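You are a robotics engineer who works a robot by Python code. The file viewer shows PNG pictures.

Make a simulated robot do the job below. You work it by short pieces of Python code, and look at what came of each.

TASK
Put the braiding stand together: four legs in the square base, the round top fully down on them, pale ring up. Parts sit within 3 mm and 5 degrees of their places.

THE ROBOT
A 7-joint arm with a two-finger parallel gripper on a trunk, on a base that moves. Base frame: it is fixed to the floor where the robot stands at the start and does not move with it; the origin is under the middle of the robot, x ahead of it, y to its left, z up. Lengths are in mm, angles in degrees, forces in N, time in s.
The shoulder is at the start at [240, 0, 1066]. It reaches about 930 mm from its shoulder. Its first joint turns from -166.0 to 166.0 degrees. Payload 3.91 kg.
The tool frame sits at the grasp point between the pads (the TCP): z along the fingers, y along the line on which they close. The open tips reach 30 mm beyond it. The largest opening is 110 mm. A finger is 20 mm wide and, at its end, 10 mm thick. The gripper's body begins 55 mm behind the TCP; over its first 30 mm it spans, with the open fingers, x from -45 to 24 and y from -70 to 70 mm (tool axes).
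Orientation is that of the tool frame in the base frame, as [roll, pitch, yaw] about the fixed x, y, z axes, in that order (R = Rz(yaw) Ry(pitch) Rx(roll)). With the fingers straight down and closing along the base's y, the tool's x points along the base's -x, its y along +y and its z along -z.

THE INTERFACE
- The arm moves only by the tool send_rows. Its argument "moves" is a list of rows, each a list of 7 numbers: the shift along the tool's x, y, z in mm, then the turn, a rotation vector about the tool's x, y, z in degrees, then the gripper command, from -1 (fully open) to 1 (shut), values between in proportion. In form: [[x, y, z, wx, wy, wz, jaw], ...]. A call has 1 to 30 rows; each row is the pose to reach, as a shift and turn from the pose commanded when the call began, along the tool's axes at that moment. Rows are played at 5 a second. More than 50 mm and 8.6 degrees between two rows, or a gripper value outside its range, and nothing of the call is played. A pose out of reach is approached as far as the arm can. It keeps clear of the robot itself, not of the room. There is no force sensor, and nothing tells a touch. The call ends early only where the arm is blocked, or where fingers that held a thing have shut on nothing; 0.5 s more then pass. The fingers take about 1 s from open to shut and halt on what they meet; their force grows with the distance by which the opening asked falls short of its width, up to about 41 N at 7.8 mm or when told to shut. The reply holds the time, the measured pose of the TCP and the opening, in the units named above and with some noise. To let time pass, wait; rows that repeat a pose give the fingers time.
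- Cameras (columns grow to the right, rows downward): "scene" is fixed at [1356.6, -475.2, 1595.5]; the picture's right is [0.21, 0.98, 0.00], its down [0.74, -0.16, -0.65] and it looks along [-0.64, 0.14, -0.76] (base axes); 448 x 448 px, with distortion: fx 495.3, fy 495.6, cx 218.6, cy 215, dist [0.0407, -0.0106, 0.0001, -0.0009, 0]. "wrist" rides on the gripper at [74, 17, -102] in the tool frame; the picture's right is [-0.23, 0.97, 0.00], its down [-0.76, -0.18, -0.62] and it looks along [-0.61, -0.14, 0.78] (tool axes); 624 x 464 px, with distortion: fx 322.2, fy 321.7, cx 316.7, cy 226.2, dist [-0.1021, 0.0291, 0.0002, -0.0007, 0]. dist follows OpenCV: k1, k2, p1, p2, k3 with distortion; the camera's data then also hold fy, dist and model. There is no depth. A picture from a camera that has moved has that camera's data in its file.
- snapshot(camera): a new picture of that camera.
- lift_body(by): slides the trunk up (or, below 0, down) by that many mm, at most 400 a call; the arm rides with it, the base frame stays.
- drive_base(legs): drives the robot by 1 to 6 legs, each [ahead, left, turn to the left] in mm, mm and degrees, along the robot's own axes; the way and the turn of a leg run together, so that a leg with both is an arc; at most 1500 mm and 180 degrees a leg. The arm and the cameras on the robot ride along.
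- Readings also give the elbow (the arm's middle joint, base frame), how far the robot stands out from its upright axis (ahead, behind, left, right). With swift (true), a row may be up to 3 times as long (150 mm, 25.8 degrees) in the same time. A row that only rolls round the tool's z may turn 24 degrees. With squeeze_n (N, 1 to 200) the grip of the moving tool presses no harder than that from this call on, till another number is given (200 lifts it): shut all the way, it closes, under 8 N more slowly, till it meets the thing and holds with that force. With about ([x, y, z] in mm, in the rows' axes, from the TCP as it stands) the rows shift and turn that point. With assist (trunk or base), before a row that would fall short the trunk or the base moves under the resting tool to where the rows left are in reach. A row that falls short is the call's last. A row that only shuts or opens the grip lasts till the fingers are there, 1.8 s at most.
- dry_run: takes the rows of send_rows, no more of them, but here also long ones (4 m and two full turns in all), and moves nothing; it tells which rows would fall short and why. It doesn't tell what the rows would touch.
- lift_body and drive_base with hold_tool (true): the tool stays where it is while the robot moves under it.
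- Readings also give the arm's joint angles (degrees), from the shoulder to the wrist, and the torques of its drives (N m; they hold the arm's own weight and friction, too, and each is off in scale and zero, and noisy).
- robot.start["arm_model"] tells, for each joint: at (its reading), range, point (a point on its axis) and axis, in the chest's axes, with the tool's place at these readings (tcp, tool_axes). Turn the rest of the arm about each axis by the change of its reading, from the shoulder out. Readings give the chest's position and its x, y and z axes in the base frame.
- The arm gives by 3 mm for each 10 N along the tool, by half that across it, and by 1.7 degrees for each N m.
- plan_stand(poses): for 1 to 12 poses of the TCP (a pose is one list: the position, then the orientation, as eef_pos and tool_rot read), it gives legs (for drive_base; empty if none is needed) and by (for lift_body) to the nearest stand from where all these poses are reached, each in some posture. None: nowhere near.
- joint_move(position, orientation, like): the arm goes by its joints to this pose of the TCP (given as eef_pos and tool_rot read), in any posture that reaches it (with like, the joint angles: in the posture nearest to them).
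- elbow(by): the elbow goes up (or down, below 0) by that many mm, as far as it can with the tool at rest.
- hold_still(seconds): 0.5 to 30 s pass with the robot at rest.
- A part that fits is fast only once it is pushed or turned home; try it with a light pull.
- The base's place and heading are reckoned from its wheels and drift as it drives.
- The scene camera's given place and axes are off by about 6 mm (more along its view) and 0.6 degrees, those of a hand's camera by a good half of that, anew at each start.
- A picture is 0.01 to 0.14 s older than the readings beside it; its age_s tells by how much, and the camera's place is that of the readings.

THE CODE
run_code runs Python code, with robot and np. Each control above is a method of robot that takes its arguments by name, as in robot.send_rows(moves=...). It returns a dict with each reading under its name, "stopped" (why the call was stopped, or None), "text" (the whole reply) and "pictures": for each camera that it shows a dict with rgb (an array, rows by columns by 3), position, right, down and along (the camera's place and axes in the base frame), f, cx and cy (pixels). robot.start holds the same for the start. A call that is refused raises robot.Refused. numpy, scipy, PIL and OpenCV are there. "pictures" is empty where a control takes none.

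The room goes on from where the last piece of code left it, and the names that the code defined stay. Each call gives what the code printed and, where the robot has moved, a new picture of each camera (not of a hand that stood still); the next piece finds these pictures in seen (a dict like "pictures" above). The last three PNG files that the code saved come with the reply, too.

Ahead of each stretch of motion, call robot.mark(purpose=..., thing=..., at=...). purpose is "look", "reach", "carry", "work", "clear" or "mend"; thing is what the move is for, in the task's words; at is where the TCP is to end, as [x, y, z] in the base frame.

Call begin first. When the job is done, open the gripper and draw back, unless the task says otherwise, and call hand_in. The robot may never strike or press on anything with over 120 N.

Request:
begin()

```text
The code runs in /workdir/runs/start0.
clock: 0.0
eef_pos: [401.2, -269.5, 1050.4]
tool_rot: [180.0, 0.0, -180.0]
width: 109.9
joint angles: [-14.4, 112.0, 64.5, 130.5, 57.0, 93.4, 57.8]
joint torques: [-0.24, 9.3, -7.98, -6.53, -0.06, 0.08, -0.07]
elbow: [567.4, 52.3, 1212.4]
trunk travel left (down, up): [-581.0, 101.0]
robot x, y, heading: [2.2, -1.0, -0.2]
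stands out: [644.0, 340.0, 340.0, 340.0]
chest position: [139.1, -0.0, 1066.1]
chest axes: [[1.0, 0.0, 0.0], [0.0, 1.0, 0.0], [0.0, 0.0, 1.0]]
at 0 s; pictures: scene, wrist
```

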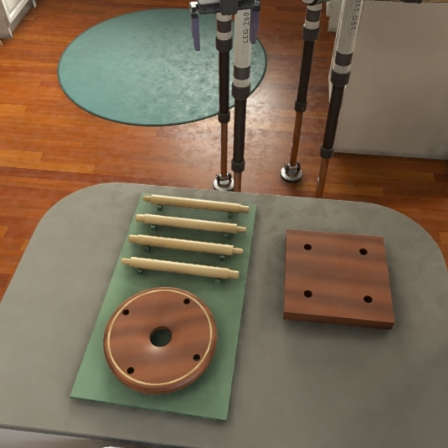

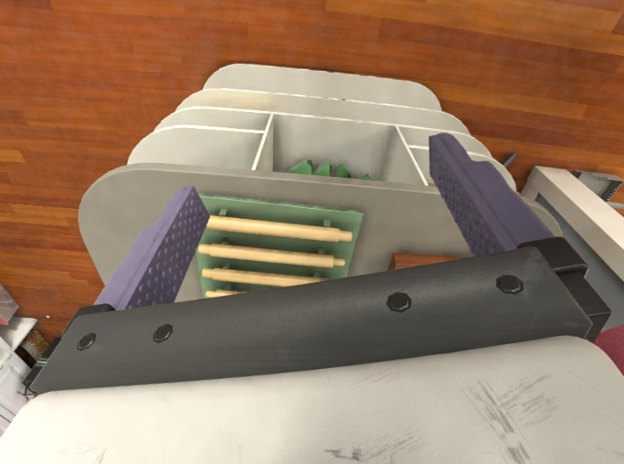

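```python
import cv2, json
from PIL import Image
s=robot.start
for k,v in s.items():
    if k not in ('pictures','text'): print(k,v)
for k,p in s['pictures'].items():
    print(k,{a:b for a,b in p.items() if a!='rgb'})
    Image.fromarray(p['rgb']).save(f'start_{k}.png')
def up(p,box,sc,name):
    x0,y0,x1,y1=box
    im=cv2.resize(p['rgb'][y0:y1,x0:x1],None,fx=sc,fy=sc,interpolation=cv2.INTER_CUBIC)
    Image.fromarray(im).save(name)
up(s['pictures']['scene'],(60,180,270,420),5,'a.png')
up(s['pictures']['scene'],(270,210,410,340),7,'b.png')
up(s['pictures']['wrist'],(0,0,624,464),2,'c.png')
```

```text
stopped None
clock 0.0
eef_pos [401.2, -269.5, 1050.4]
tool_rot [180.0, 0.0, -180.0]
width 109.9
joint angles [-14.4, 112.0, 64.5, 130.5, 57.0, 93.4, 57.8]
joint torques [-0.24, 9.3, -7.98, -6.53, -0.06, 0.08, -0.07]
elbow [567.4, 52.3, 1212.4]
trunk travel left (down, up) [-581.0, 101.0]
robot x, y, heading [2.2, -1.0, -0.2]
stands out [644.0, 340.0, 340.0, 340.0]
chest position [139.1, -0.0, 1066.1]
chest axes [[1.0, 0.0, 0.0], [0.0, 1.0, 0.0], [0.0, 0.0, 1.0]]
arm_model {'at': [-14.39, 112.0, 64.5, 130.53, 56.97, 93.43, 57.79], 'range': [[-164.0, 164.0], [-66.0, 124.0], [-147.0, 147.0], [2.0, 147.0], [-164.0, 164.0], [-115.0, 115.0], [-172.0, 172.0]], 'point': [[100.0, 0.0, 100.0], [100.0, 0.0, 0.0], [197.0, 24.9, 40.5], [425.7, 50.7, 149.0], [390.1, -61.4, 175.1], [259.9, -268.2, 189.7], [259.9, -268.2, 119.7]], 'axis': [[0.0, 0.0, -1.0], [0.2485, -0.9686, 0.0], [0.8981, 0.2304, 0.3747], [0.4346, -0.333, -0.8368], [-0.5319, -0.8447, 0.0599], [0.8462, -0.5328, 0.0002], [0.0001, -0.0002, -1.0]], 'slides': [False, False, False, False, False, False, False], 'tcp': [259.9, -268.2, -15.3], 'tool_axes': [[-1.0, -0.0001, -0.0001], [-0.0001, 1.0, -0.0002], [0.0001, -0.0002, -1.0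]]}
scene {'position': array([1356.6, -475.2, 1595.5]), 'right': array([0.2131, 0.977 , 0.    ]), 'down': array([ 0.7386, -0.1611, -0.6546]), 'along': array([-0.6395,  0.1395, -0.756 ]), 'f': 495.3, 'cx': 218.6, 'cy': 215.0, 'fy': 495.6, 'dist': array([ 0.0407, -0.0106,  0.0001, -0.0009,  0.    ]), 'model': 'radial', 'age_s': 0.093}
wrist {'position': array([ 326.1, -250.9, 1153.7]), 'right': array([ 0.2273,  0.9738, -0.0017]), 'down': array([ 0.7621, -0.1768,  0.6229]), 'along': array([ 0.6063, -0.1429, -0.7823]), 'f': 322.2, 'cx': 316.7, 'cy': 226.2, 'fy': 321.7, 'dist': array([-0.1021,  0.0291,  0.0002, -0.0007,  0.    ]), 'model': 'radial', 'age_s': 0.054}
at 0 s; pictures: a.png, b.png, c.png
```

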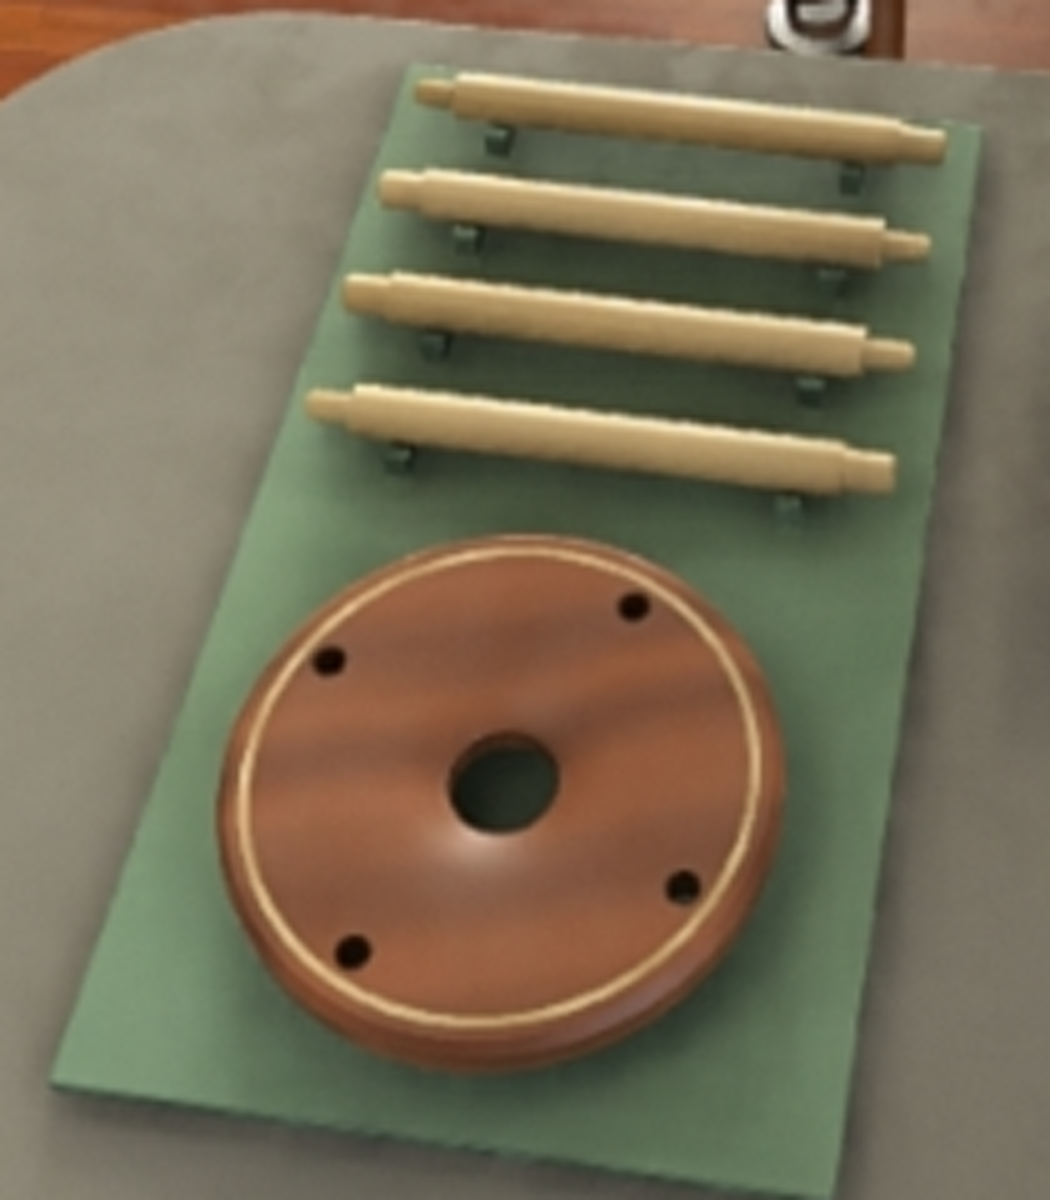

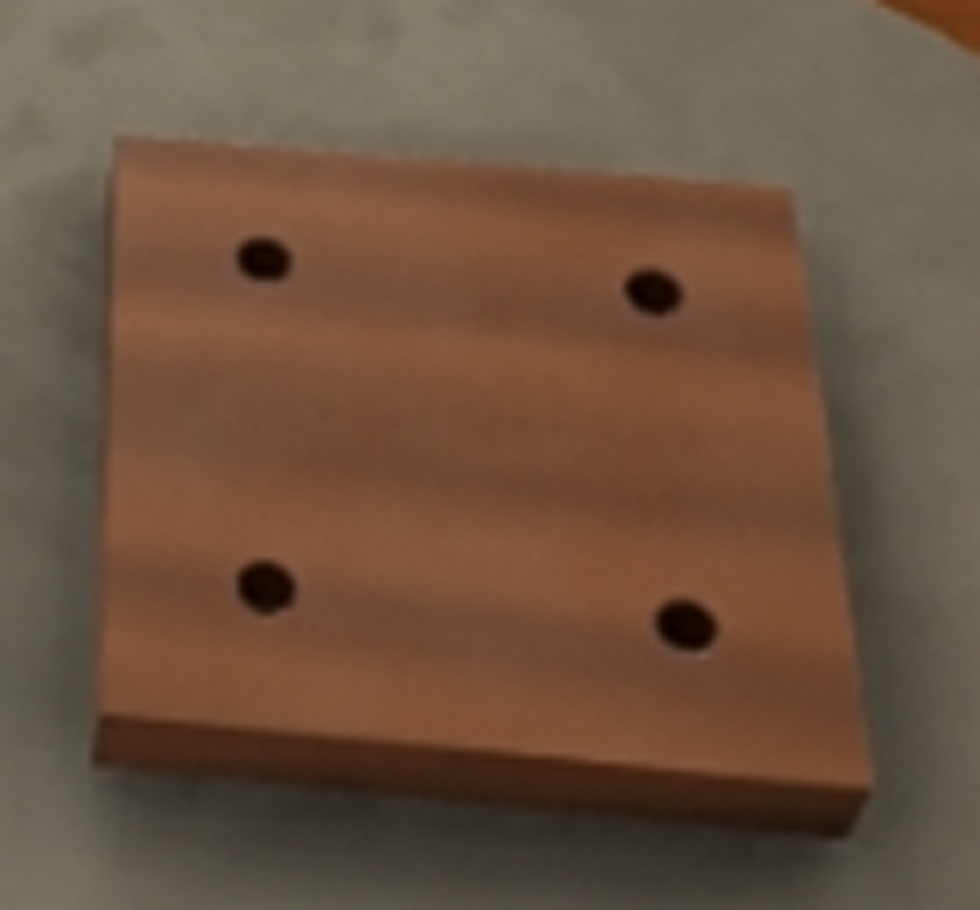

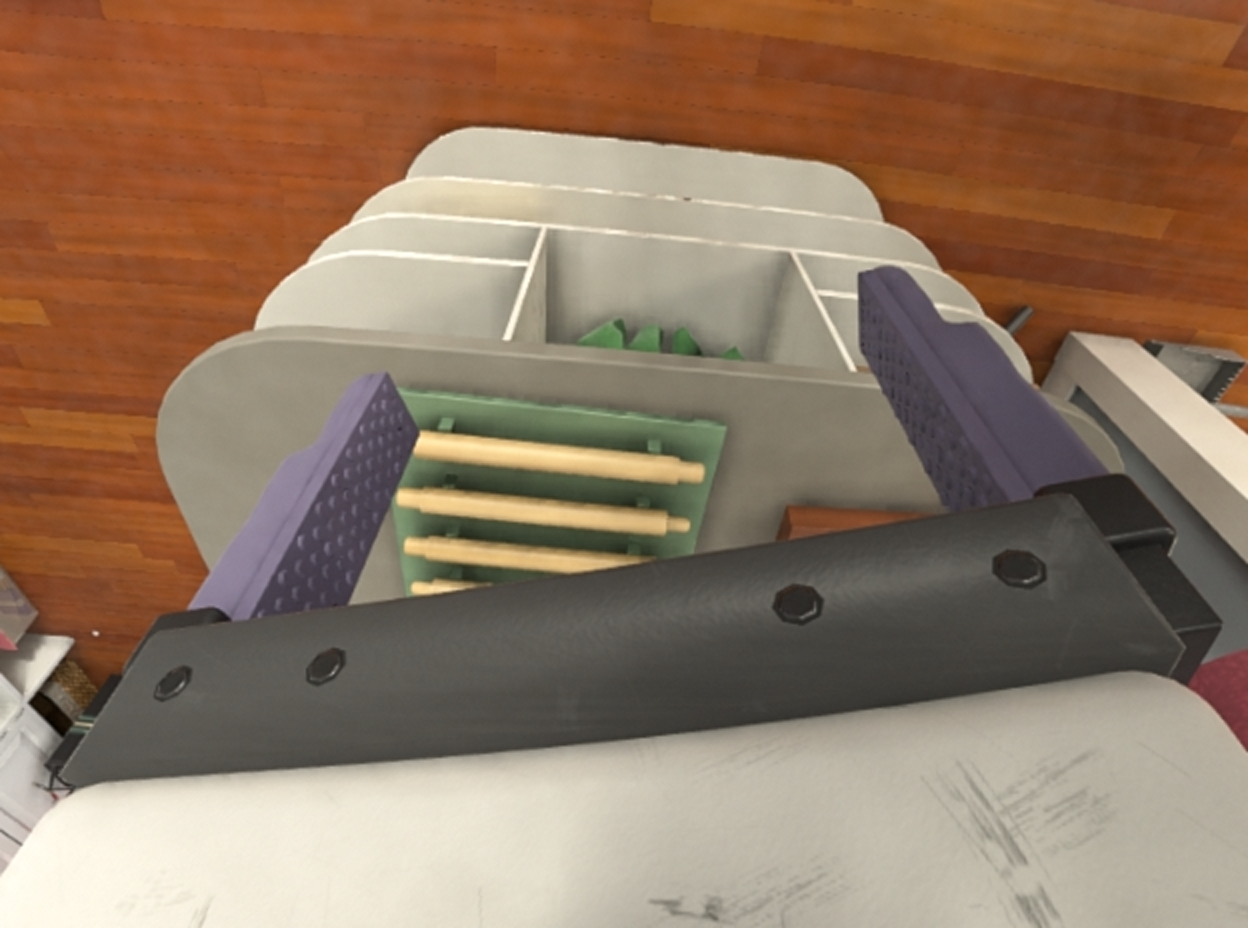

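```python
from scipy.spatial.transform import Rotation as Rot
from scipy.optimize import least_squares
np.set_printoptions(precision=2,suppress=True,linewidth=160)
def K(p): return np.array([[p['f'],0,p['cx']],[0,p['fy'],p['cy']],[0,0,1.]])
def Rc(p):
    M=np.array([p['right'],p['down'],p['along']]).T
    u,_,vt=np.linalg.svd(M); return u@vt
def ray(p,uv):
    uv=np.array(uv,float).reshape(-1,1,2)
    n=cv2.undistortPointsIter(uv,K(p),np.array(p['dist']),None,None,(3,50,1e-9)).reshape(-1,2)
    d=np.c_[n,np.ones(len(n))]@Rc(p).T
    d/=np.linalg.norm(d,axis=1)[:,None]
    return d if len(d)>1 else d[0]
def proj(p,X):
    X=np.array(X,float).reshape(-1,3)
    c=(X-p['position'])@Rc(p)
    x=c[:,0]/c[:,2];y=c[:,1]/c[:,2];k1,k2,p1,p2,k3=p['dist'];r=x*x+y*y
    g=1+k1*r+k2*r*r+k3*r**3
    u=(x*g+2*p1*x*y+p2*(r+2*x*x))*p['f']+p['cx'];v=(y*g+p1*(r+2*y*y)+2*p2*x*y)*p['fy']+p['cy']
    o=np.c_[u,v]
    return o if len(o)>1 else o[0]
def onz(p,uv,z):
    d=np.atleast_2d(ray(p,uv)); t=(z-p['position'][2])/d[:,2]
    o=p['position']+d*t[:,None]
    return o if len(o)>1 else o[0]
def tri(obs):
    A=np.zeros((3,3));b=np.zeros(3)
    for p,uv in obs:
        d=ray(p,uv);M=np.eye(3)-np.outer(d,d);A+=M;b+=M@p['position']
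    X=np.linalg.solve(A,b)
    return X,[proj(p,X)-uv for p,uv in obs]
def snap(cam,n=6):
    ps=[];rs=[]
    for i in range(n):
        r=robot.snapshot(camera=cam);rs.append(r);ps.append(r['pictures'][cam])
    p=dict(ps[0]);p['rgbf']=np.mean([q['rgb'].astype(np.float32) for q in ps],0);p['rgb']=np.clip(p['rgbf']+.5,0,255).astype(np.uint8)
    for k in ('position','right','down','along'): p[k]=np.mean([q[k] for q in ps],0)
    p['raw']=rs
    return p
S0=snap('scene',8);W0=snap('wrist',8)
print(W0['raw'][0]['text'])
for r in W0['raw']: print(r.get('clock'),r.get('eef_pos'),r.get('tool_rot'),r['pictures']['wrist']['position'],r['pictures']['wrist']['along'])
def grid(p,box,sc,name,step=10,pts=None):
    x0,y0,x1,y1=box
    im=cv2.resize(p['rgb'][y0:y1,x0:x1],None,fx=sc,fy=sc,interpolation=cv2.INTER_CUBIC).copy()
    f=lambda u,v:(int(round((u-x0+.5)*sc-.5)),int(round((v-y0+.5)*sc-.5)))
    for u in range((x0//step+1)*step,x1,step):
        a=f(u,y0);cv2.line(im,(a[0],0),(a[0],8),(255,255,0),1);cv2.putText(im,str(u),(a[0]-12,20),0,.4,(255,255,0),1)
    for v in range((y0//step+1)*step,y1,step):
        a=f(x0,v);cv2.line(im,(0,a[1]),(8,a[1]),(255,255,0),1);cv2.putText(im,str(v),(10,a[1]+4),0,.4,(255,255,0),1)
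    if pts is not None:
        for q in np.array(pts).reshape(-1,2):
            if np.all(np.isfinite(q)) and np.abs(q).max()<5000: cv2.circle(im,f(*q),1,(0,255,255),-1)
    Image.fromarray(im).save(name)
grid(S0,(110,185,260,295),8,'a.png')
grid(W0,(190,185,470,305),5,'b.png')
grid(S0,(170,0,380,210),5,'c.png')
```

```text
taken
None None None [ 326.1 -250.9 1153.7] [ 0.61 -0.14 -0.78]
None None None [ 326.1 -250.9 1153.7] [ 0.61 -0.14 -0.78]
None None None [ 326.1 -250.9 1153.7] [ 0.61 -0.14 -0.78]
None None None [ 326.1 -250.9 1153.7] [ 0.61 -0.14 -0.78]
None None None [ 326.1 -250.9 1153.7] [ 0.61 -0.14 -0.78]
None None None [ 326.1 -250.9 1153.7] [ 0.61 -0.14 -0.78]
None None None [ 326.1 -250.9 1153.7] [ 0.61 -0.14 -0.78]
None None None [ 326.1 -250.9 1153.7] [ 0.61 -0.14 -0.78]
at 0 s; pictures: a.png, b.png, c.png
```

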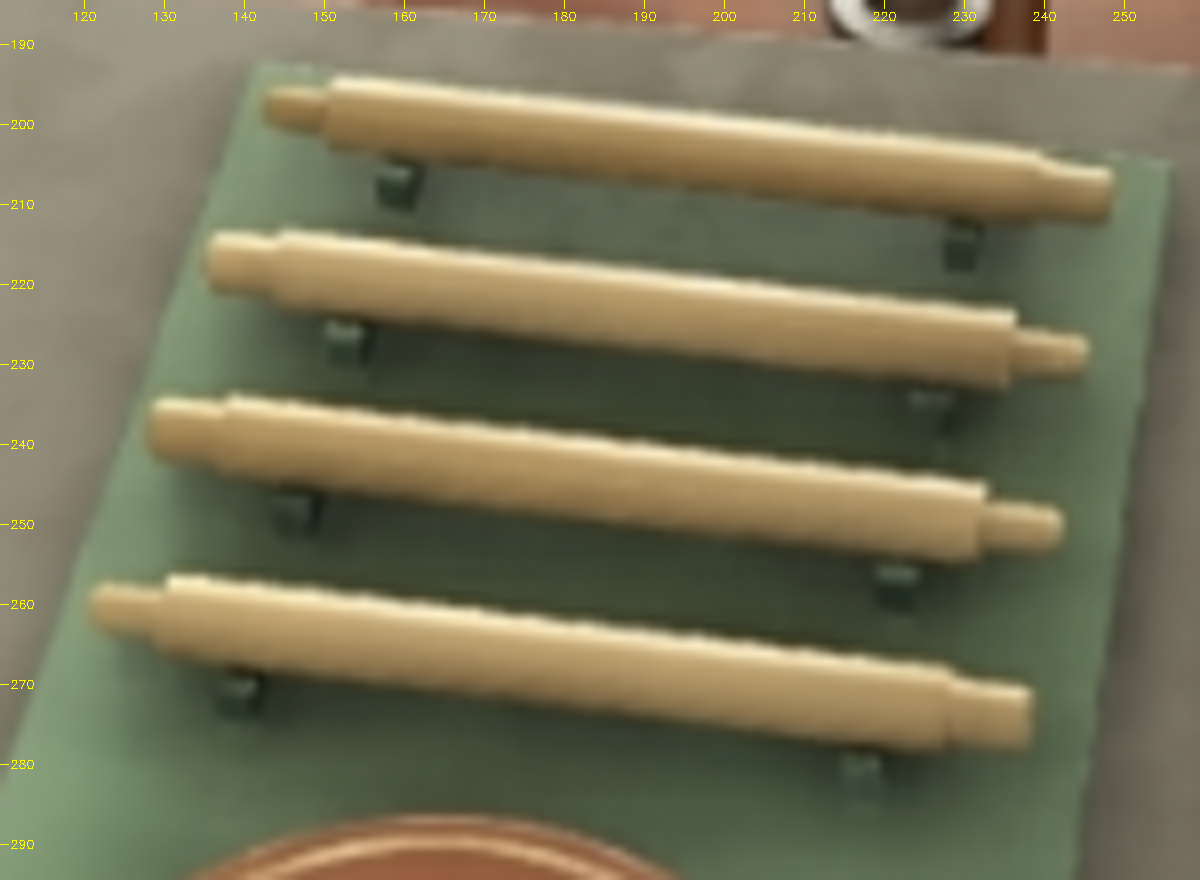

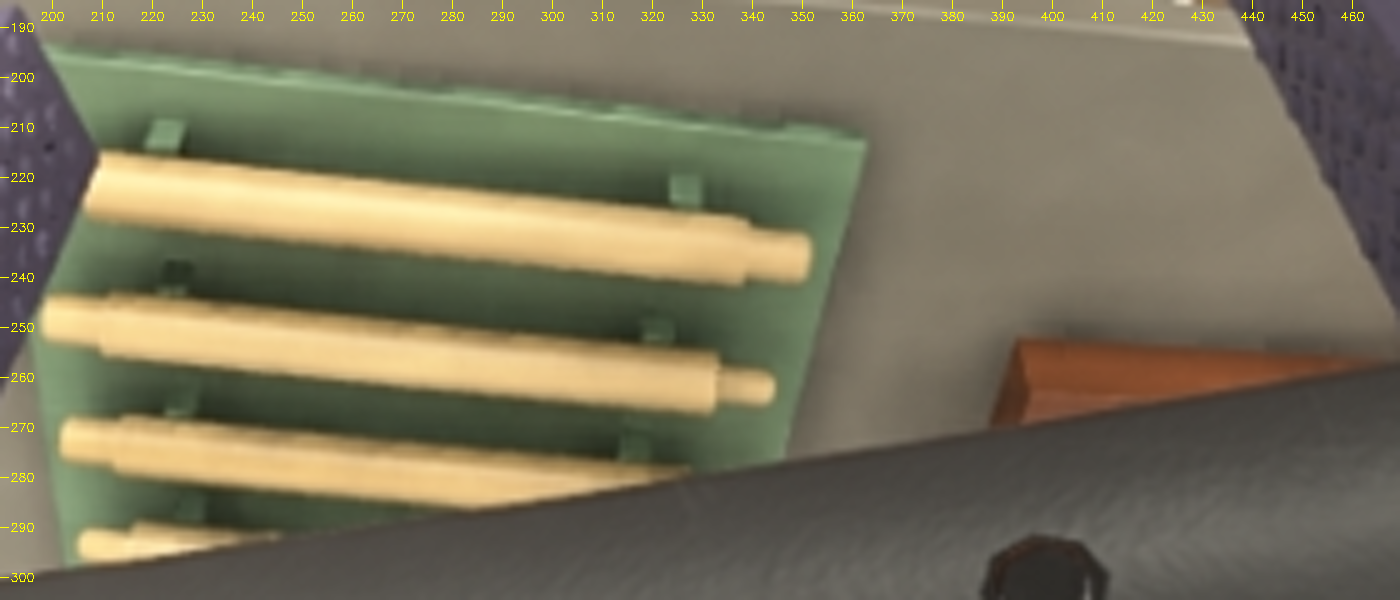

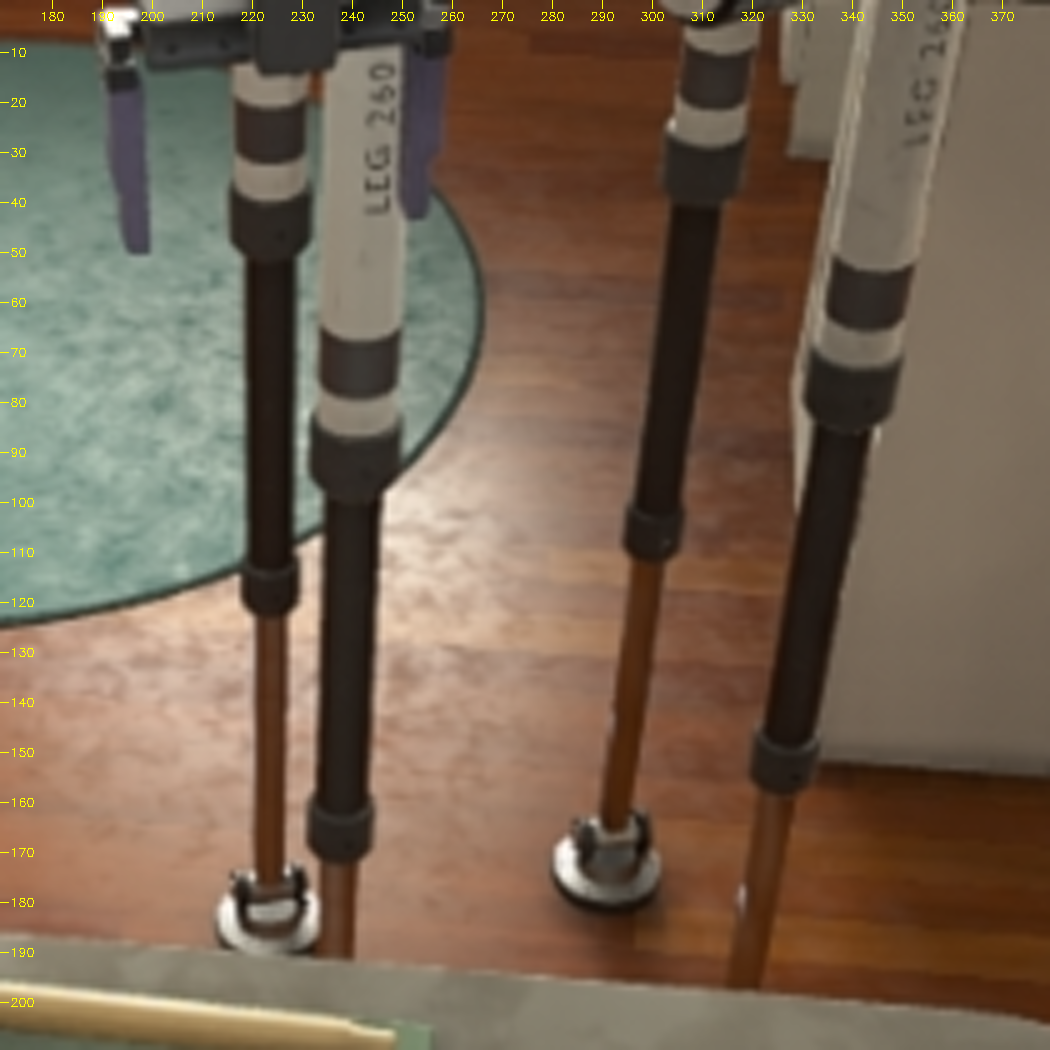

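```python
corr={'L1R':((248.5,209.1),(351.7,236.5)),'L2R':((245.6,228.8),(344.5,262.3)),'L2L':((135.2,217.2),(197.8,248.0)),'L3L':((128.1,238.0),(201.6,272.5)),'L4L':((120.6,260.2),(205,293.6)),
'matR':((256,204.7),(363,213)),'baseTop':((286.2,229.0),(395,264.6))}
for k,(a,b) in corr.items():
    print(k,*tri([(S0,a),(W0,b)]))
print(proj(S0,[[401.2,-269.5-60,1020.4],[401.2,-269.5+60,1020.4]]))
```

```text
L1R [ 656.48 -263.6   772.19] [array([-3.99,  0.36]), array([5.71, 0.21])]
L2R [ 709.65 -284.12  772.29] [array([-4.25,  0.29]), array([5.48, 0.2 ])]
L2L [ 622.63 -509.85  772.61] [array([-3.48, -1.24]), array([ 5.1 , -0.58])]
L3L [ 677.26 -530.35  772.14] [array([-3.47, -1.2 ]), array([ 4.56, -0.61])]
L4L [ 731.39 -550.6   771.51] [array([-3.5 , -1.17]), array([ 4.13, -0.63])]
matR [ 630.56 -239.06  752.36] [array([-4.23,  0.51]), array([6.32, 0.25])]
baseTop [ 732.71 -201.41  775.32] [array([-4.55,  0.98]), array([5.94, 0.57])]
[[189.96  50.31]
 [244.27  43.95]]
at 0 s; pictures: none, as the robot has not moved
```

```python
def adj(p,dx):  # dx: 3 shift (base), 3 rotvec deg (base)
    q=dict(p);R=Rot.from_rotvec(np.radians(dx[3:6])).as_matrix()@Rc(p)
    q['position']=p['position']+dx[:3];q['right'],q['down'],q['along']=R.T
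    return q
def res(x):
    S=adj(S0,x[:6]);W=adj(W0,x[6:12]);r=[x[:3]/5,x[3:6]/.4,x[6:9]/2.5,x[9:12]/.25]
    for k,(a,b) in corr.items():
        X,e=tri([(S,a),(W,b)]);r+= [e[0]/.4,e[1]/.4]
    r.append((proj(S,[[401.2,-269.5-60,1020.4],[401.2,-269.5+60,1020.4]])-[[197,48],[252.7,41]]).ravel()/np.array([1,4,1,4]))
    return np.concatenate(r)
o=least_squares(res,np.zeros(12));print(o.x,o.cost)
Sa=adj(S0,o.x[:6]);Wa=adj(W0,o.x[6:])
for k,(a,b) in corr.items(): print(k,*tri([(Sa,a),(Wa,b)]))
legs_px=[((142.3,197.7),(248.5,209.1)),((135.2,217.2),(245.6,228.8)),((128.1,238.0),(242.5,250.5)),((120.6,260.2),(238.5,274.4))]
for a,b in legs_px:
    A,B=onz(Sa,[a,b],772);print(A,B,np.linalg.norm(A-B),np.degrees(np.arctan2(*(B-A)[1::-1])))
bh=[(307.3,246.5),(362.9,251.2),(367.6,298.8),(307.6,293.4)]
H=onz(Sa,bh,775);print(H,np.linalg.norm(H-np.roll(H,1,0),axis=1))
bc=[(286.2,229),(382.8,236.6),(394.2,322.4),(283.8,311.4)]
C=onz(Sa,bc,775);print(C,np.linalg.norm(C-np.roll(C,1,0),axis=1))
print(onz(Sa,[(282.8,318.8),(390.5,329.3)],750))
th=[(125.3,311.7),(186.3,300.9),(196.1,357),(130.1,370)]
T=onz(Sa,th,778);print(T,np.linalg.norm(T-np.roll(T,1,0),axis=1),T.mean(0))
print('table edge',onz(Sa,[(110,183),(250,192),(375,203),(45,215),(0,305),(440,245),(0,426)],750))
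print(onz(Wa,[(150,164),(300,175),(430,187)],750))
print('floor edge',onz(Wa,[(240,63),(405,80)],20))
print('feet',onz(Sa,[(223,184),(291,174)],10))
grid(S0,(90,275,230,405),8,'a.png')
grid(S0,(275,220,405,340),8,'b.png')
```

```text
[-0.97 -4.77 -1.98 -0.5  -0.05  0.4   0.03  0.63  0.26  0.07 -0.04  0.07] 3.3994063150545735
L1R [ 657.08 -271.4   769.37] [array([ 0.23, -0.02]), array([-0.33, -0.01])]
L2R [ 710.54 -291.78  769.69] [array([ 0.02, -0.  ]), array([-0.03, -0.  ])]
L2L [ 626.   -520.09  768.37] [array([-0.09, -0.03]), array([ 0.13, -0.02])]
L3L [ 681.03 -540.24  768.6 ] [array([-0., -0.]), array([ 0., -0.])]
L4L [ 735.43 -560.14  768.59] [array([0.06, 0.02]), array([-0.07,  0.01])]
matR [ 630.79 -246.95  749.45] [array([-0.05,  0.01]), array([0.07, 0.  ])]
baseTop [ 732.26 -208.82  773.25] [array([-0.2 ,  0.04]), array([0.27, 0.02])]
[ 574.81 -498.34  772.  ] [ 659.26 -272.58  772.  ] 241.04292107436495 69.49193719506385
[ 629.35 -519.73  772.  ] [ 712.34 -292.36  772.  ] 242.04116765449967 69.94778995061516
[ 683.81 -539.99  772.  ] [ 766.88 -312.48  772.  ] 242.2002079444672 69.94159534129305
[ 737.91 -559.92  772.  ] [ 822.35 -334.18  772.  ] 241.01525333492242 69.4910141232135
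[[ 787.35 -180.17  775.  ]
 [ 822.64  -73.63  775.  ]
 [ 929.21 -108.9   775.  ]
 [ 894.37 -215.64  775.  ]] [112.74 112.23 112.26 112.29]
[[ 733.56 -208.94  775.  ]
 [ 795.84  -18.55  775.  ]
 [ 985.45  -81.63  775.  ]
 [ 922.14 -271.38  775.  ]] [198.65 200.32 199.84 200.03]
[[ 923.69 -271.47  750.  ]
 [ 985.97  -82.33  750.  ]]
[[ 861.96 -559.97  778.  ]
 [ 863.47 -445.48  778.  ]
 [ 977.33 -447.07  778.  ]
 [ 976.3  -561.26  778.  ]] [114.35 114.5  113.87 114.19] [ 919.77 -503.44  778.  ]
table edge [[ 489.98 -568.68  750.  ]
 [ 589.65 -250.55  750.  ]
 [ 684.2    18.9   750.  ]
 [ 560.27 -717.46  750.  ]
 [ 777.96 -797.7   750.  ]
 [ 825.01  102.91  750.  ]
 [1011.97 -779.34  750.  ]]
[[ 475.38 -528.92  750.  ]
 [ 543.21 -325.25  750.  ]
 [ 605.17 -142.92  750.  ]]
floor edge [[ 482.45 -544.69   20.  ]
 [ 658.24  -21.68   20.  ]]
feet [[-155.59 -154.71   10.  ]
 [-151.13  159.61   10.  ]]
at 0 s; pictures: a.png, b.png
```

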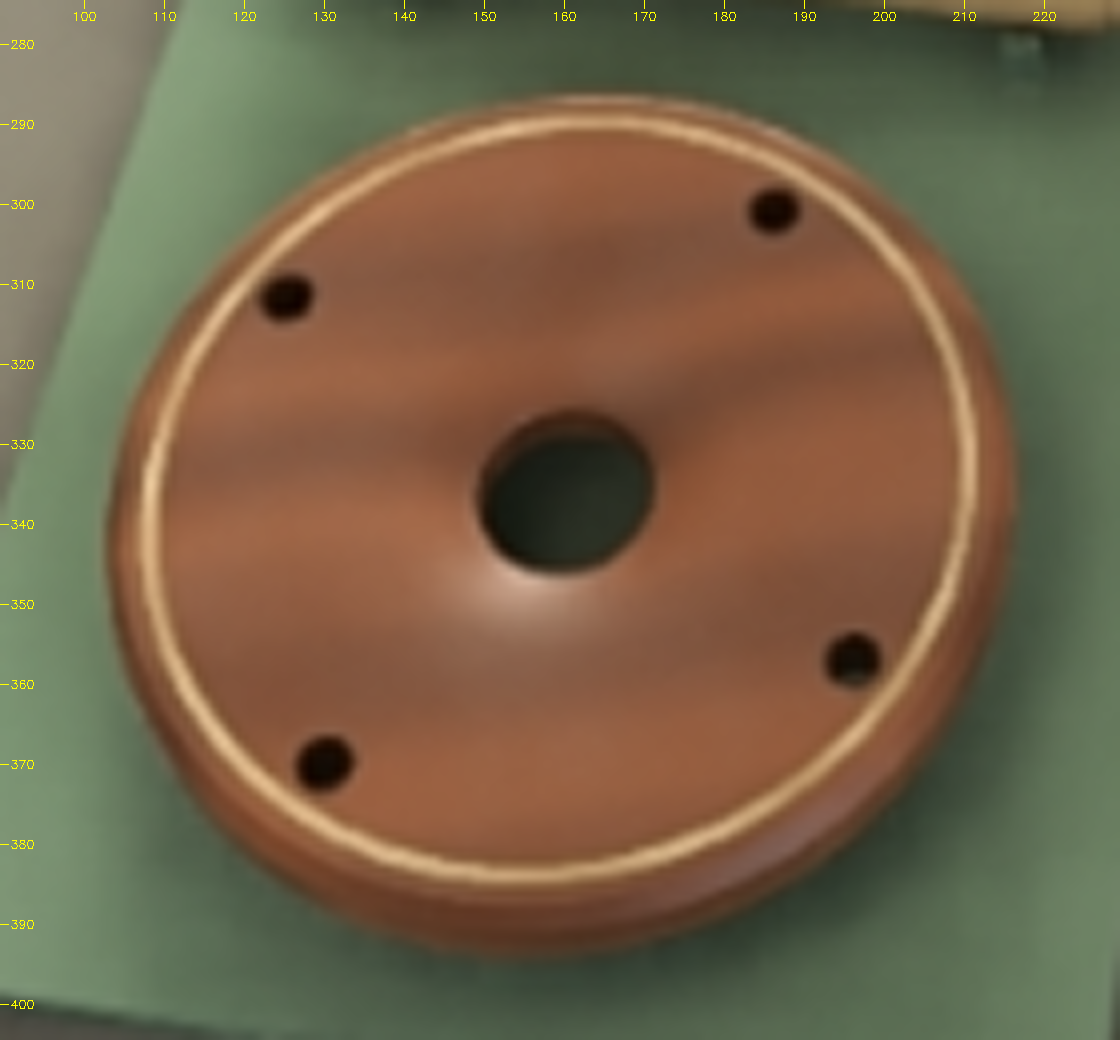

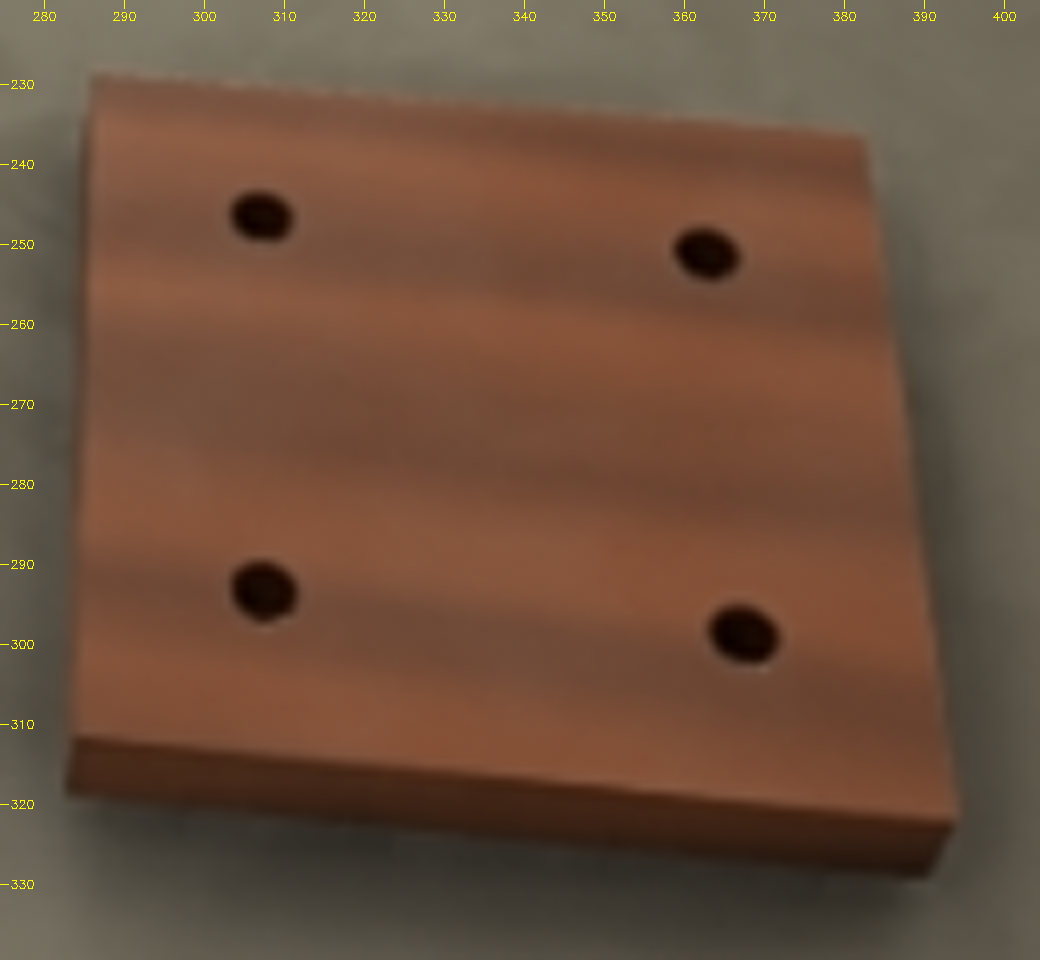

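```python
Z=np.array([0,0,1.])
def hv(a): return np.array([np.cos(np.radians(a)),np.sin(np.radians(a)),0])
def Rtool(head,tilt):
    # tool +x heading 'head' when pointing down; tilt>0 swings the fingers toward that heading
    h=hv(head);t=np.radians(tilt)
    z=np.sin(t)*h-np.cos(t)*Z;x=np.cos(t)*h+np.sin(t)*Z
    return np.c_[x,np.cross(z,x),z]
def rpy(R): return Rot.from_matrix(R).as_euler('xyz',degrees=True)
def Rof(e): return Rot.from_euler('xyz',e,degrees=True).as_matrix()
AM=robot.start['arm_model'];q0=np.array(AM['at']);rng=np.array(AM['range'])
PT=np.array(AM['point']);AX=np.array(AM['axis']);AX/=np.linalg.norm(AX,axis=1)[:,None]
def fk(q):
    R=np.eye(3);t=np.zeros(3);pts=[]
    for i in range(7):
        pts.append(R@PT[i]+t)
        Ri=Rot.from_rotvec(AX[i]*np.radians(q[i]-q0[i])).as_matrix()
        t=t+R@(PT[i]-Ri@PT[i]);R=R@Ri
    return R@np.array(AM['tcp'])+t,R@np.array(AM['tool_axes']).T,np.array(pts)
def ik(P,R,stand,qi,cz=1066,w=.02):
    Rb=Rot.from_euler('z',stand[2],degrees=True).as_matrix();c=np.array([stand[0],stand[1],cz])+Rb@[139,0,0]
    Pl=Rb.T@(P-c);Rl=Rb.T@R
    def f(q):
        p,r,_=fk(q);return np.r_[p-Pl,300*Rot.from_matrix(r@Rl.T).as_rotvec(),w*(q-qi)]
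    o=least_squares(f,np.clip(qi,rng[:,0]+1,rng[:,1]-1),bounds=rng.T)
    return o.x,np.linalg.norm(o.fun[:6]),fk(o.x)[2][3]@Rb.T+c
poses={'L1':([633,-343,785],Rtool(-110,-30)),'H3':([915,-104,835],Rtool(-18,60)),'L4':([795,-405,785],Rtool(-110,-30)),'H4':([880,-211,835],Rtool(-18,60)),
'L2':([655,-449,785],Rtool(70,-30)),'H2':([808,-69,835],Rtool(-18,60)),'L3':([710,-470,785],Rtool(70,-30)),'H1':([772,-175,835],Rtool(-18,60)),
'Ta':([863,-503,800],Rtool(-90,0)),'Pa':([799,-125,1010],Rtool(-108,0)),'Tb':([925,-441,800],Rtool(0,0)),'Pb':([877,-86,1010],Rtool(-18,0))}
print(robot.plan_stand(poses=[list(map(float,np.r_[p,rpy(R)])) for p,R in poses.values()])['text'])
for stand in [(90,-110,-18)]:
  for qi in (q0,np.array([10,120,10,100,0,40,0.])):
    for k,(p,R) in poses.items():
        q,e,el=ik(np.array(p,float),R,stand,qi);print(k,q.round(0),round(e,1),el.round(0))
    print()
R0=Rof(robot.start['tool_rot']);P0=np.array(robot.start['eef_pos'])
p,R=poses['L1']
r=robot.dry_run(moves=[list(map(float,np.r_[R0.T@(p-P0),np.degrees(Rot.from_matrix(R0.T@R).as_rotvec()),0]))]);print(r)
```

```text
legs: [[150.0, -225.0, 0.0]]
by: 100.0
L1 [-32. 103. 115. 125.  94.  93.   1.] 0.0 [ 669. -127. 1130.]
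H3 [-68.  23.  39. 111. 144.  70.  17.] 0.0 [441. -72. 745.]
L4 [-24.  98. 114.  91.  95.  93.  26.] 0.0 [ 677. -178. 1103.]
H4 [-55.  14.  37. 121. 158.  73.   9.] 0.0 [ 421. -131.  723.]
L2 [-26. 124. 144. 119. 164. -15. 111.] 23.3 [ 631. -159. 1244.]
H2 [-66.   8.  22. 127. 140.  83.  29.] 0.0 [ 381. -132.  714.]
L3 [-22. 124. 147. 109. 164. -22. 108.] 16.5 [ 633. -181. 1243.]
H1 [-116.   40.  103.  139.  151.   61.  -17.] 0.0 [319.  45. 786.]
Ta [-21.  91. 101.  68.  85.  80.  25.] 0.0 [ 679. -197. 1064.]
Pa [-78. 104.  79. 102.  74.  97.  64.] 0.0 [ 521.  100. 1159.]
Tb [-26. 124. 147.  94. 164. -22. 172.] 210.1 [ 632. -160. 1243.]
Pb [-71. 114.  96.  83.  65.  88. -10.] 0.0 [ 545.   57. 1212.]

L1 [-22. 119. 129. 125.  84.  73.   1.] 0.0 [ 644. -191. 1221.]
H3 [  21.   80. -103.  111. -164.   87.   98.] 0.0 [ 613. -380.  996.]
L4 [-17. 110. 129.  91.  82.  79.  26.] 0.0 [ 663. -219. 1167.]
H4 [  38.   88. -110.  121. -164.   79.  101.] 0.1 [ 548. -462. 1041.]
L2 [-26. 124. 144. 119. 164. -15. 111.] 23.3 [ 631. -159. 1244.]
H2 [  17.   86. -110.  127. -160.  101.  113.] 0.0 [ 629. -364. 1030.]
L3 [-22. 124. 147. 109. 164. -22. 108.] 16.5 [ 633. -181. 1243.]
H1 [  34.   96. -118.  139. -164.   92.  118.] 0.1 [ 564. -448. 1085.]
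Ta [-18. 100. 115.  68.  71.  71.  27.] 0.0 [ 675. -213. 1112.]
Pa [-79. 117.  90. 102.  63.  85.  69.] 0.0 [ 501.   80. 1232.]
Tb [  33.   94. -107.   59.  -78.   77.    6.] 0.0 [ 571. -442. 1078.]
Pb [-69. 123. 106.  83.  55.  81.  -6.] 0.0 [ 538.   33. 1254.]

{'stopped': None, 'text': 'every row is in reach', 'every row is in reach': '', 'pictures': {}}
at 0 s; pictures: scene, wrist
```

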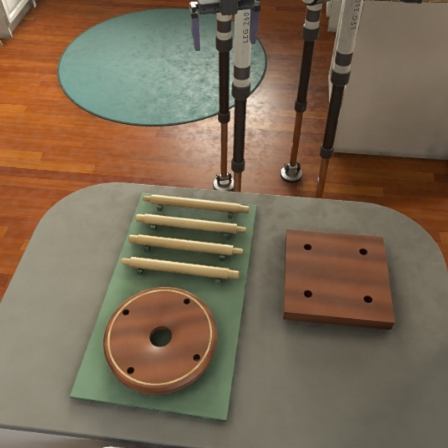

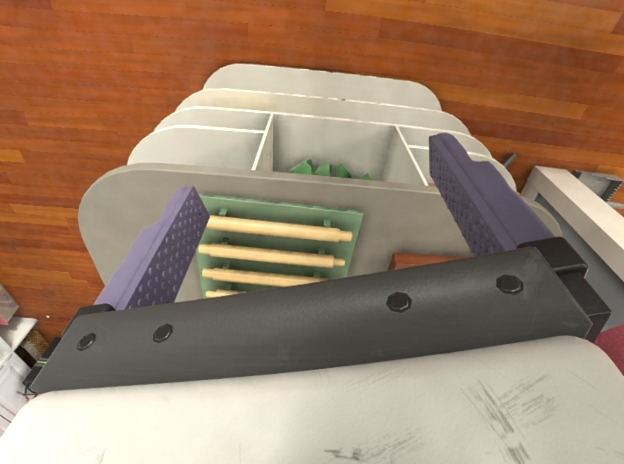

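```python
def axes_at(q):
    R=np.eye(3);o=[]
    for i in range(7):
        o.append(R@AX[i]);R=R@Rot.from_rotvec(AX[i]*np.radians(q[i]-q0[i])).as_matrix()
    return np.array(o)
print(axes_at(np.zeros(7)));print(fk(np.zeros(7)))
```

```text
[[ 0.  0. -1.]
 [-0. -1.  0.]
 [ 0. -0. -1.]
 [ 0. -1. -0.]
 [ 0.  0. -1.]
 [-0. -1. -0.]
 [ 0.  0. -1.]]
(array([ 100.13,    0.03, -925.01]), array([[-1.,  0.,  0.],
       [ 0.,  1.,  0.],
       [-0.,  0., -1.]]), array([[ 100.  ,    0.  ,  100.  ],
       [ 100.  ,    0.  ,    0.  ],
       [ 100.04,    0.01, -108.02],
       [ 135.34,    0.01, -360.01],
       [ 100.04,   -0.  , -475.2 ],
       [ 100.12,   -0.01, -720.01],
       [ 100.13,    0.  , -790.01]]))
at 0 s; pictures: none, as the robot has not moved
```

```python
def Rz_(a): a=np.radians(-a);c,s=np.cos(a),np.sin(a);return np.array([[c,-s,0],[s,c,0],[0,0,1]])
def Ry_(a): a=np.radians(-a);c,s=np.cos(a),np.sin(a);return np.array([[c,0,s],[0,1,0],[-s,0,c]])
T0=np.diag([-1.,1,-1])
wrap=lambda a:(a+180)%360-180
def ikall(P,R,stand,cz,j3s=np.arange(-145,146,5.),flip=(1,-1)):
    Rb=Rz_(-stand[2]);S=np.array([stand[0],stand[1],cz])+Rb@[239,0,0]
    W=Rb.T@(np.array(P,float)-205*R[:,2]-S);Rl=Rb.T@R@T0;D=np.linalg.norm(W);L=np.hypot(360,35.2);out=[]
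    if D>2*L: return out
    j4=2*np.degrees(np.arccos(D/2/L))+2*np.degrees(np.arctan2(35.2,360))
    e=np.array([35.2,0,-360]);w4=e+Ry_(j4)@[-35.2,0,-360]
    for j3 in j3s:
        w=Rz_(j3)@w4;h2=W[0]**2+W[1]**2-w[1]**2
        if h2<0: continue
        hx=np.sqrt(h2)
        j2=wrap(np.degrees(np.arctan2(W[2],hx)-np.arctan2(w[2],w[0])));j1=-wrap(np.degrees(np.arctan2(W[1],W[0])-np.arctan2(w[1],hx)))
        R3=Rz_(j1)@Ry_(j2)@Rz_(j3);M=(R3@Ry_(j4)).T@Rl
        a=np.degrees(np.arctan2(M[1,2],M[0,2]));b=np.degrees(np.arccos(np.clip(M[2,2],-1,1)));c=np.degrees(np.arctan2(M[2,1],-M[2,0]))
        for f in flip:
            q=np.array([j1,j2,j3,j4,*((wrap(-a+180),b,wrap(-c+180)) if f>0 else (-a,-b,-c))])
            m=np.minimum(q-rng[:,0],rng[:,1]-q).min()
            out.append((m,q,S+Rb@R3@e))
    return out
q=ikall(P0,R0,(0,0,0),1066,[64.5]);print(q)
LEG={'L1':([633,-343,785],Rtool(-110,-30)),'L4':([795,-405,785],Rtool(-110,-30)),'L2':([655,-449,785],Rtool(70,-30)),'L3':([710,-470,785],Rtool(70,-30))}
def show(stand,cz,head):
    ps=dict(LEG)
    for i in range(4): ps[f'H{i+1}']=(H[i]+[0,0,65]-15*hv(head),Rtool(head,60))
    ps['Ta']=([863,-503,800],Rtool(-90,0));ps['Pa']=([799,-125,1010],Rtool(-108,0))
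    print(stand,cz,head)
    for k,(p,R) in ps.items():
        s=''
        for f in (1,-1):
            o=[x for x in ikall(p,R,stand,cz,np.arange(0,146,5.),(f,)) if x[2][2]>950]
            if o:
                b=max(o,key=lambda x:x[0]);s+=f' m={b[0]:.0f} {b[1].round(0)} {b[2].round(0)} |'
        print(k,s)
show((150,-225,0),1166,-63);show((60,-250,-18),1166,-63);show((60,-250,-18),1066,-40);show((80,-150,-18),1166,-63)
```

```text
[(np.float64(12.918768899885094), array([-13.89, 111.08,  64.5 , 130.17,  57.62,  94.3 ,  57.65]), array([ 567.42,   48.49, 1209.63])), (np.float64(12.918768899885094), array([ -13.89,  111.08,   64.5 ,  130.17, -122.38,  -94.3 , -122.35]), array([ 567.42,   48.49, 1209.63]))]
(150, -225, 0) 1166 -63
L1  m=16 [-19.  84. 125. 131. 114.  98.  -9.] [ 735. -138. 1109.] | m=8 [ -5. 100. 135. 131. -75. -79. 164.] [ 749. -216. 1204.] |
L4  m=25 [-11.  89. 120. 103. 106.  90.  14.] [ 748. -187. 1141.] | m=11 [ -17.   77.  110.  103.  -62. -102. -161.] [ 732. -158. 1072.] |
L2  m=20 [ -50.   66.  115.  127.  109.   60. -149.] [ 622.    0. 1005.] | m=20 [-50.  66. 115. 127. -71. -60.  31.] [ 622.    0. 1005.] |
L3  m=30 [ -46.   58.  105.  117.  107.   69. -142.] [621. -34. 965.] | m=30 [-46.  58. 105. 117. -73. -69.  38.] [621. -34. 965.] |
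H1  m=31 [-103.   61.  110.  116.   72.   49.   65.] [353.  85. 983.] | m=31 [-103.   61.  110.  116. -108.  -49. -115.] [353.  85. 983.] |
H2  m=48 [-100.   55.   95.   98.   68.   67.   75.] [375.  71. 958.] | m=48 [-100.   55.   95.   98. -112.  -67. -105.] [375.  71. 958.] |
H3  m=55 [-79.  59.  90.  84.  64.  60.  75.] [482.  71. 979.] | m=51 [ -79.   54.   85.   84. -110.  -64. -107.] [480.  57. 959.] |
H4  m=45 [-82.  59. 100. 102.  73.  47.  61.] [466.  72. 975.] | m=45 [ -82.   59.  100.  102. -107.  -47. -119.] [466.  72. 975.] |
Ta  m=40 [-13.  82. 105.  87.  98.  75.  15.] [ 742. -177. 1105.] | m=15 [ -13.   54.   75.   87.  -53. -100. -155.] [ 686. -190.  963.] |
Pa  m=23 [-74.  95.  85. 119.  84.  92.  62.] [ 524.  109. 1198.] | m=23 [ -74.   95.   85.  119.  -96.  -92. -118.] [ 524.  109. 1198.] |
(60, -250, -18) 1166 -63
L1  m=21 [-57.  88. 125. 126. 122.  92.  15.] [ 586. -122. 1136.] | m=13 [ -63.   79.  120.  126.  -52. -101. -159.] [ 558. -100. 1081.] |
L4  m=27 [-40.  89. 120.  94. 111.  85.  32.] [ 632. -216. 1143.] | m=25 [ -43.   84.  115.   94.  -64.  -90. -146.] [ 625. -203. 1116.] |
L2  m=33 [ -79.   62.  105.  114.   97.   72. -123.] [469. -67. 987.] | m=33 [-79.  62. 105. 114. -83. -72.  57.] [469. -67. 987.] |
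L3  m=44 [ -69.   63.  100.  103.   93.   71. -120.] [514. -98. 997.] | m=44 [-69.  63. 100. 103. -87. -71.  60.] [514. -98. 997.] |
H1  m=52 [-104.   62.   95.   88.   60.   60.   78.] [342. -12. 992.] | m=50 [-105.   57.   90.   88. -113.  -65. -105.] [340. -26. 968.] |
H2  m=47 [-94.  73. 100.  62.  37.  68.  97.] [ 405.   -1. 1053.] | m=39 [ -94.   64.   85.   62. -125.  -75.  -89.] [ 399.  -18. 1009.] |
H3  m=30 [-65.  60.  45.  32.  82.  85.  94.] [ 528. -105. 1008.] | m=30 [-65.  60.  45.  32. -98. -85. -86.] [ 528. -105. 1008.] |
H4  m=57 [-84.  64.  90.  70.  54.  58.  81.] [ 452.  -42. 1011.] | m=50 [ -83.   58.   80.   70. -114.  -63. -103.] [447. -59. 979.] |
Ta  m=42 [-37.  82. 105.  72.  93.  73.  35.] [ 635. -242. 1109.] | m=29 [ -38.   71.   90.   72.  -72.  -84. -143.] [ 620. -239. 1051.] |
Pa  m=25 [-85.  97.  90.  92.  83.  90.  84.] [ 457.   -8. 1212.] | m=25 [-85.  97.  90.  92. -97. -90. -96.] [ 457.   -8. 1212.] |
(60, -250, -18) 1066 -40
L1  m=13 [-58. 102. 115. 134. 107.  93.  15.] [ 578. -118. 1127.] | m=11 [ -63.   92.  110.  134.  -68. -102. -161.] [ 567.  -95. 1069.] |
L4  m=23 [-43. 101. 115. 100. 101.  88.  34.] [ 625. -204. 1118.] | m=23 [ -43.  101.  115.  100.  -79.  -88. -146.] [ 625. -204. 1118.] |
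L2  m=26 [ -76.   78.  100.  121.   82.   67. -129.] [503. -44. 987.] | m=26 [-76.  78. 100. 121. -98. -67.  51.] [503. -44. 987.] |
L3  m=37 [ -68.   75.   95.  110.   82.   72. -126.] [535. -79. 969.] | m=37 [-68.  75.  95. 110. -98. -72.  54.] [535. -79. 969.] |
H1  m=35 [-113.   77.  100.  112.   71.   33.   42.] [290.  27. 977.] | m=35 [-112.   84.  105.  112. -120.  -26. -132.] [ 299.   35. 1021.] |
H2  m=53 [-109.   71.   90.   92.   61.   49.   59.] [315.  18. 951.] | m=45 [-109.   71.   90.   92. -119.  -49. -121.] [315.  18. 951.] |
H3  m=53 [-91.  71.  85.  76.  62.  47.  58.] [421.  -7. 954.] | m=46 [ -91.   71.   85.   76. -118.  -47. -122.] [421.  -7. 954.] |
H4  m=49 [-95.  75.  95.  97.  74.  32.  37.] [400.   6. 971.] | m=37 [ -93.   87.  105.   97. -126.  -22. -132.] [ 414.   14. 1035.] |
Ta  m=33 [-39.  91. 100.  77.  87.  80.  34.] [ 636. -228. 1064.] | m=26 [ -38.   94.  105.   77.  -98.  -76. -146.] [ 637. -232. 1085.] |
Pa  m=18 [-85. 106.  85.  87.  74.  96.  86.] [ 455.  -21. 1171.] | m=18 [ -85.  106.   85.   87. -106.  -96.  -94.] [ 455.  -21. 1171.] |
(80, -150, -18) 1166 -63
L1  m=22 [-36.  91. 125. 121. 110.  90.   2.] [ 658. -138. 1153.] | m=3 [ -46.   74.  115.  121.  -57. -108. -169.] [ 623.  -90. 1052.] |
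L4  m=27 [-26.  89. 120.  88. 104.  87.  26.] [ 668. -201. 1142.] | m=20 [ -29.   85.  115.   88.  -70.  -91. -152.] [ 664. -189. 1118.] |
L2  m=33 [ -64.   62.  105.  114.  102.   66. -137.] [548. -21. 987.] | m=33 [-64.  62. 105. 114. -78. -66.  43.] [548. -21. 987.] |
L3  m=41 [ -57.   56.   95.  103.  102.   72. -131.] [561. -63. 964.] | m=44 [-56.  63. 100. 103. -84. -65.  48.] [579. -54. 999.] |
H1  m=43 [-107.   58.  100.  104.   73.   52.   64.] [349.  76. 968.] | m=43 [-107.   58.  100.  104. -107.  -52. -116.] [349.  76. 968.] |
H2  m=52 [-101.   63.   95.   85.   57.   60.   80.] [ 378.   90. 1001.] | m=47 [-102.   59.   90.   85. -117.  -64. -103.] [376.  78. 979.] |
H3  m=56 [-81.  66.  90.  65.  51.  59.  83.] [ 488.   53. 1019.] | m=49 [ -80.   57.   75.   65. -112.  -66. -102.] [483.  29. 977.] |
H4  m=61 [-85.  54.  85.  86.  76.  54.  63.] [453.  31. 955.] | m=55 [ -85.   54.   85.   86. -104.  -54. -117.] [453.  31. 955.] |
Ta  m=42 [-24.  82. 105.  66.  91.  73.  29.] [ 665. -219. 1109.] | m=25 [ -25.   66.   80.   66.  -64.  -89. -147.] [ 641. -218. 1027.] |
Pa  m=25 [-81.  99.  90. 103.  81.  88.  68.] [ 499.   77. 1222.] | m=25 [ -81.   99.   90.  103.  -99.  -88. -112.] [ 499.   77. 1222.] |
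at 0 s; pictures: none, as the robot has not moved
```

```python
robot.mark(purpose="reach",thing="first leg",at=[486,-504,1050])
last=robot.drive_base(legs=[[85,-235,0]]);print(last['text'])
```

```text
clock: 2.3
eef_pos: [485.3, -510.4, 1050.0]
tool_rot: [179.9, 0.0, -179.9]
width: 109.9
joint angles: [-14.4, 112.0, 64.5, 130.5, 57.0, 93.4, 57.8]
joint torques: [-0.47, 9.58, -8.01, -6.56, -0.05, 0.07, -0.12]
elbow: [649.4, -193.0, 1216.4]
trunk travel left (down, up): [-581.0, 101.0]
robot x, y, heading: [84.5, -240.3, 0.1]
stands out: [645.0, 340.0, 340.0, 340.0]
chest position: [227.1, -242.9, 1066.7]
chest axes: [[1.0, 0.0023, -0.0005], [-0.0023, 1.0, 0.0008], [0.0005, -0.0008, 1.0]]
at 2 s; pictures: scene, wrist
```

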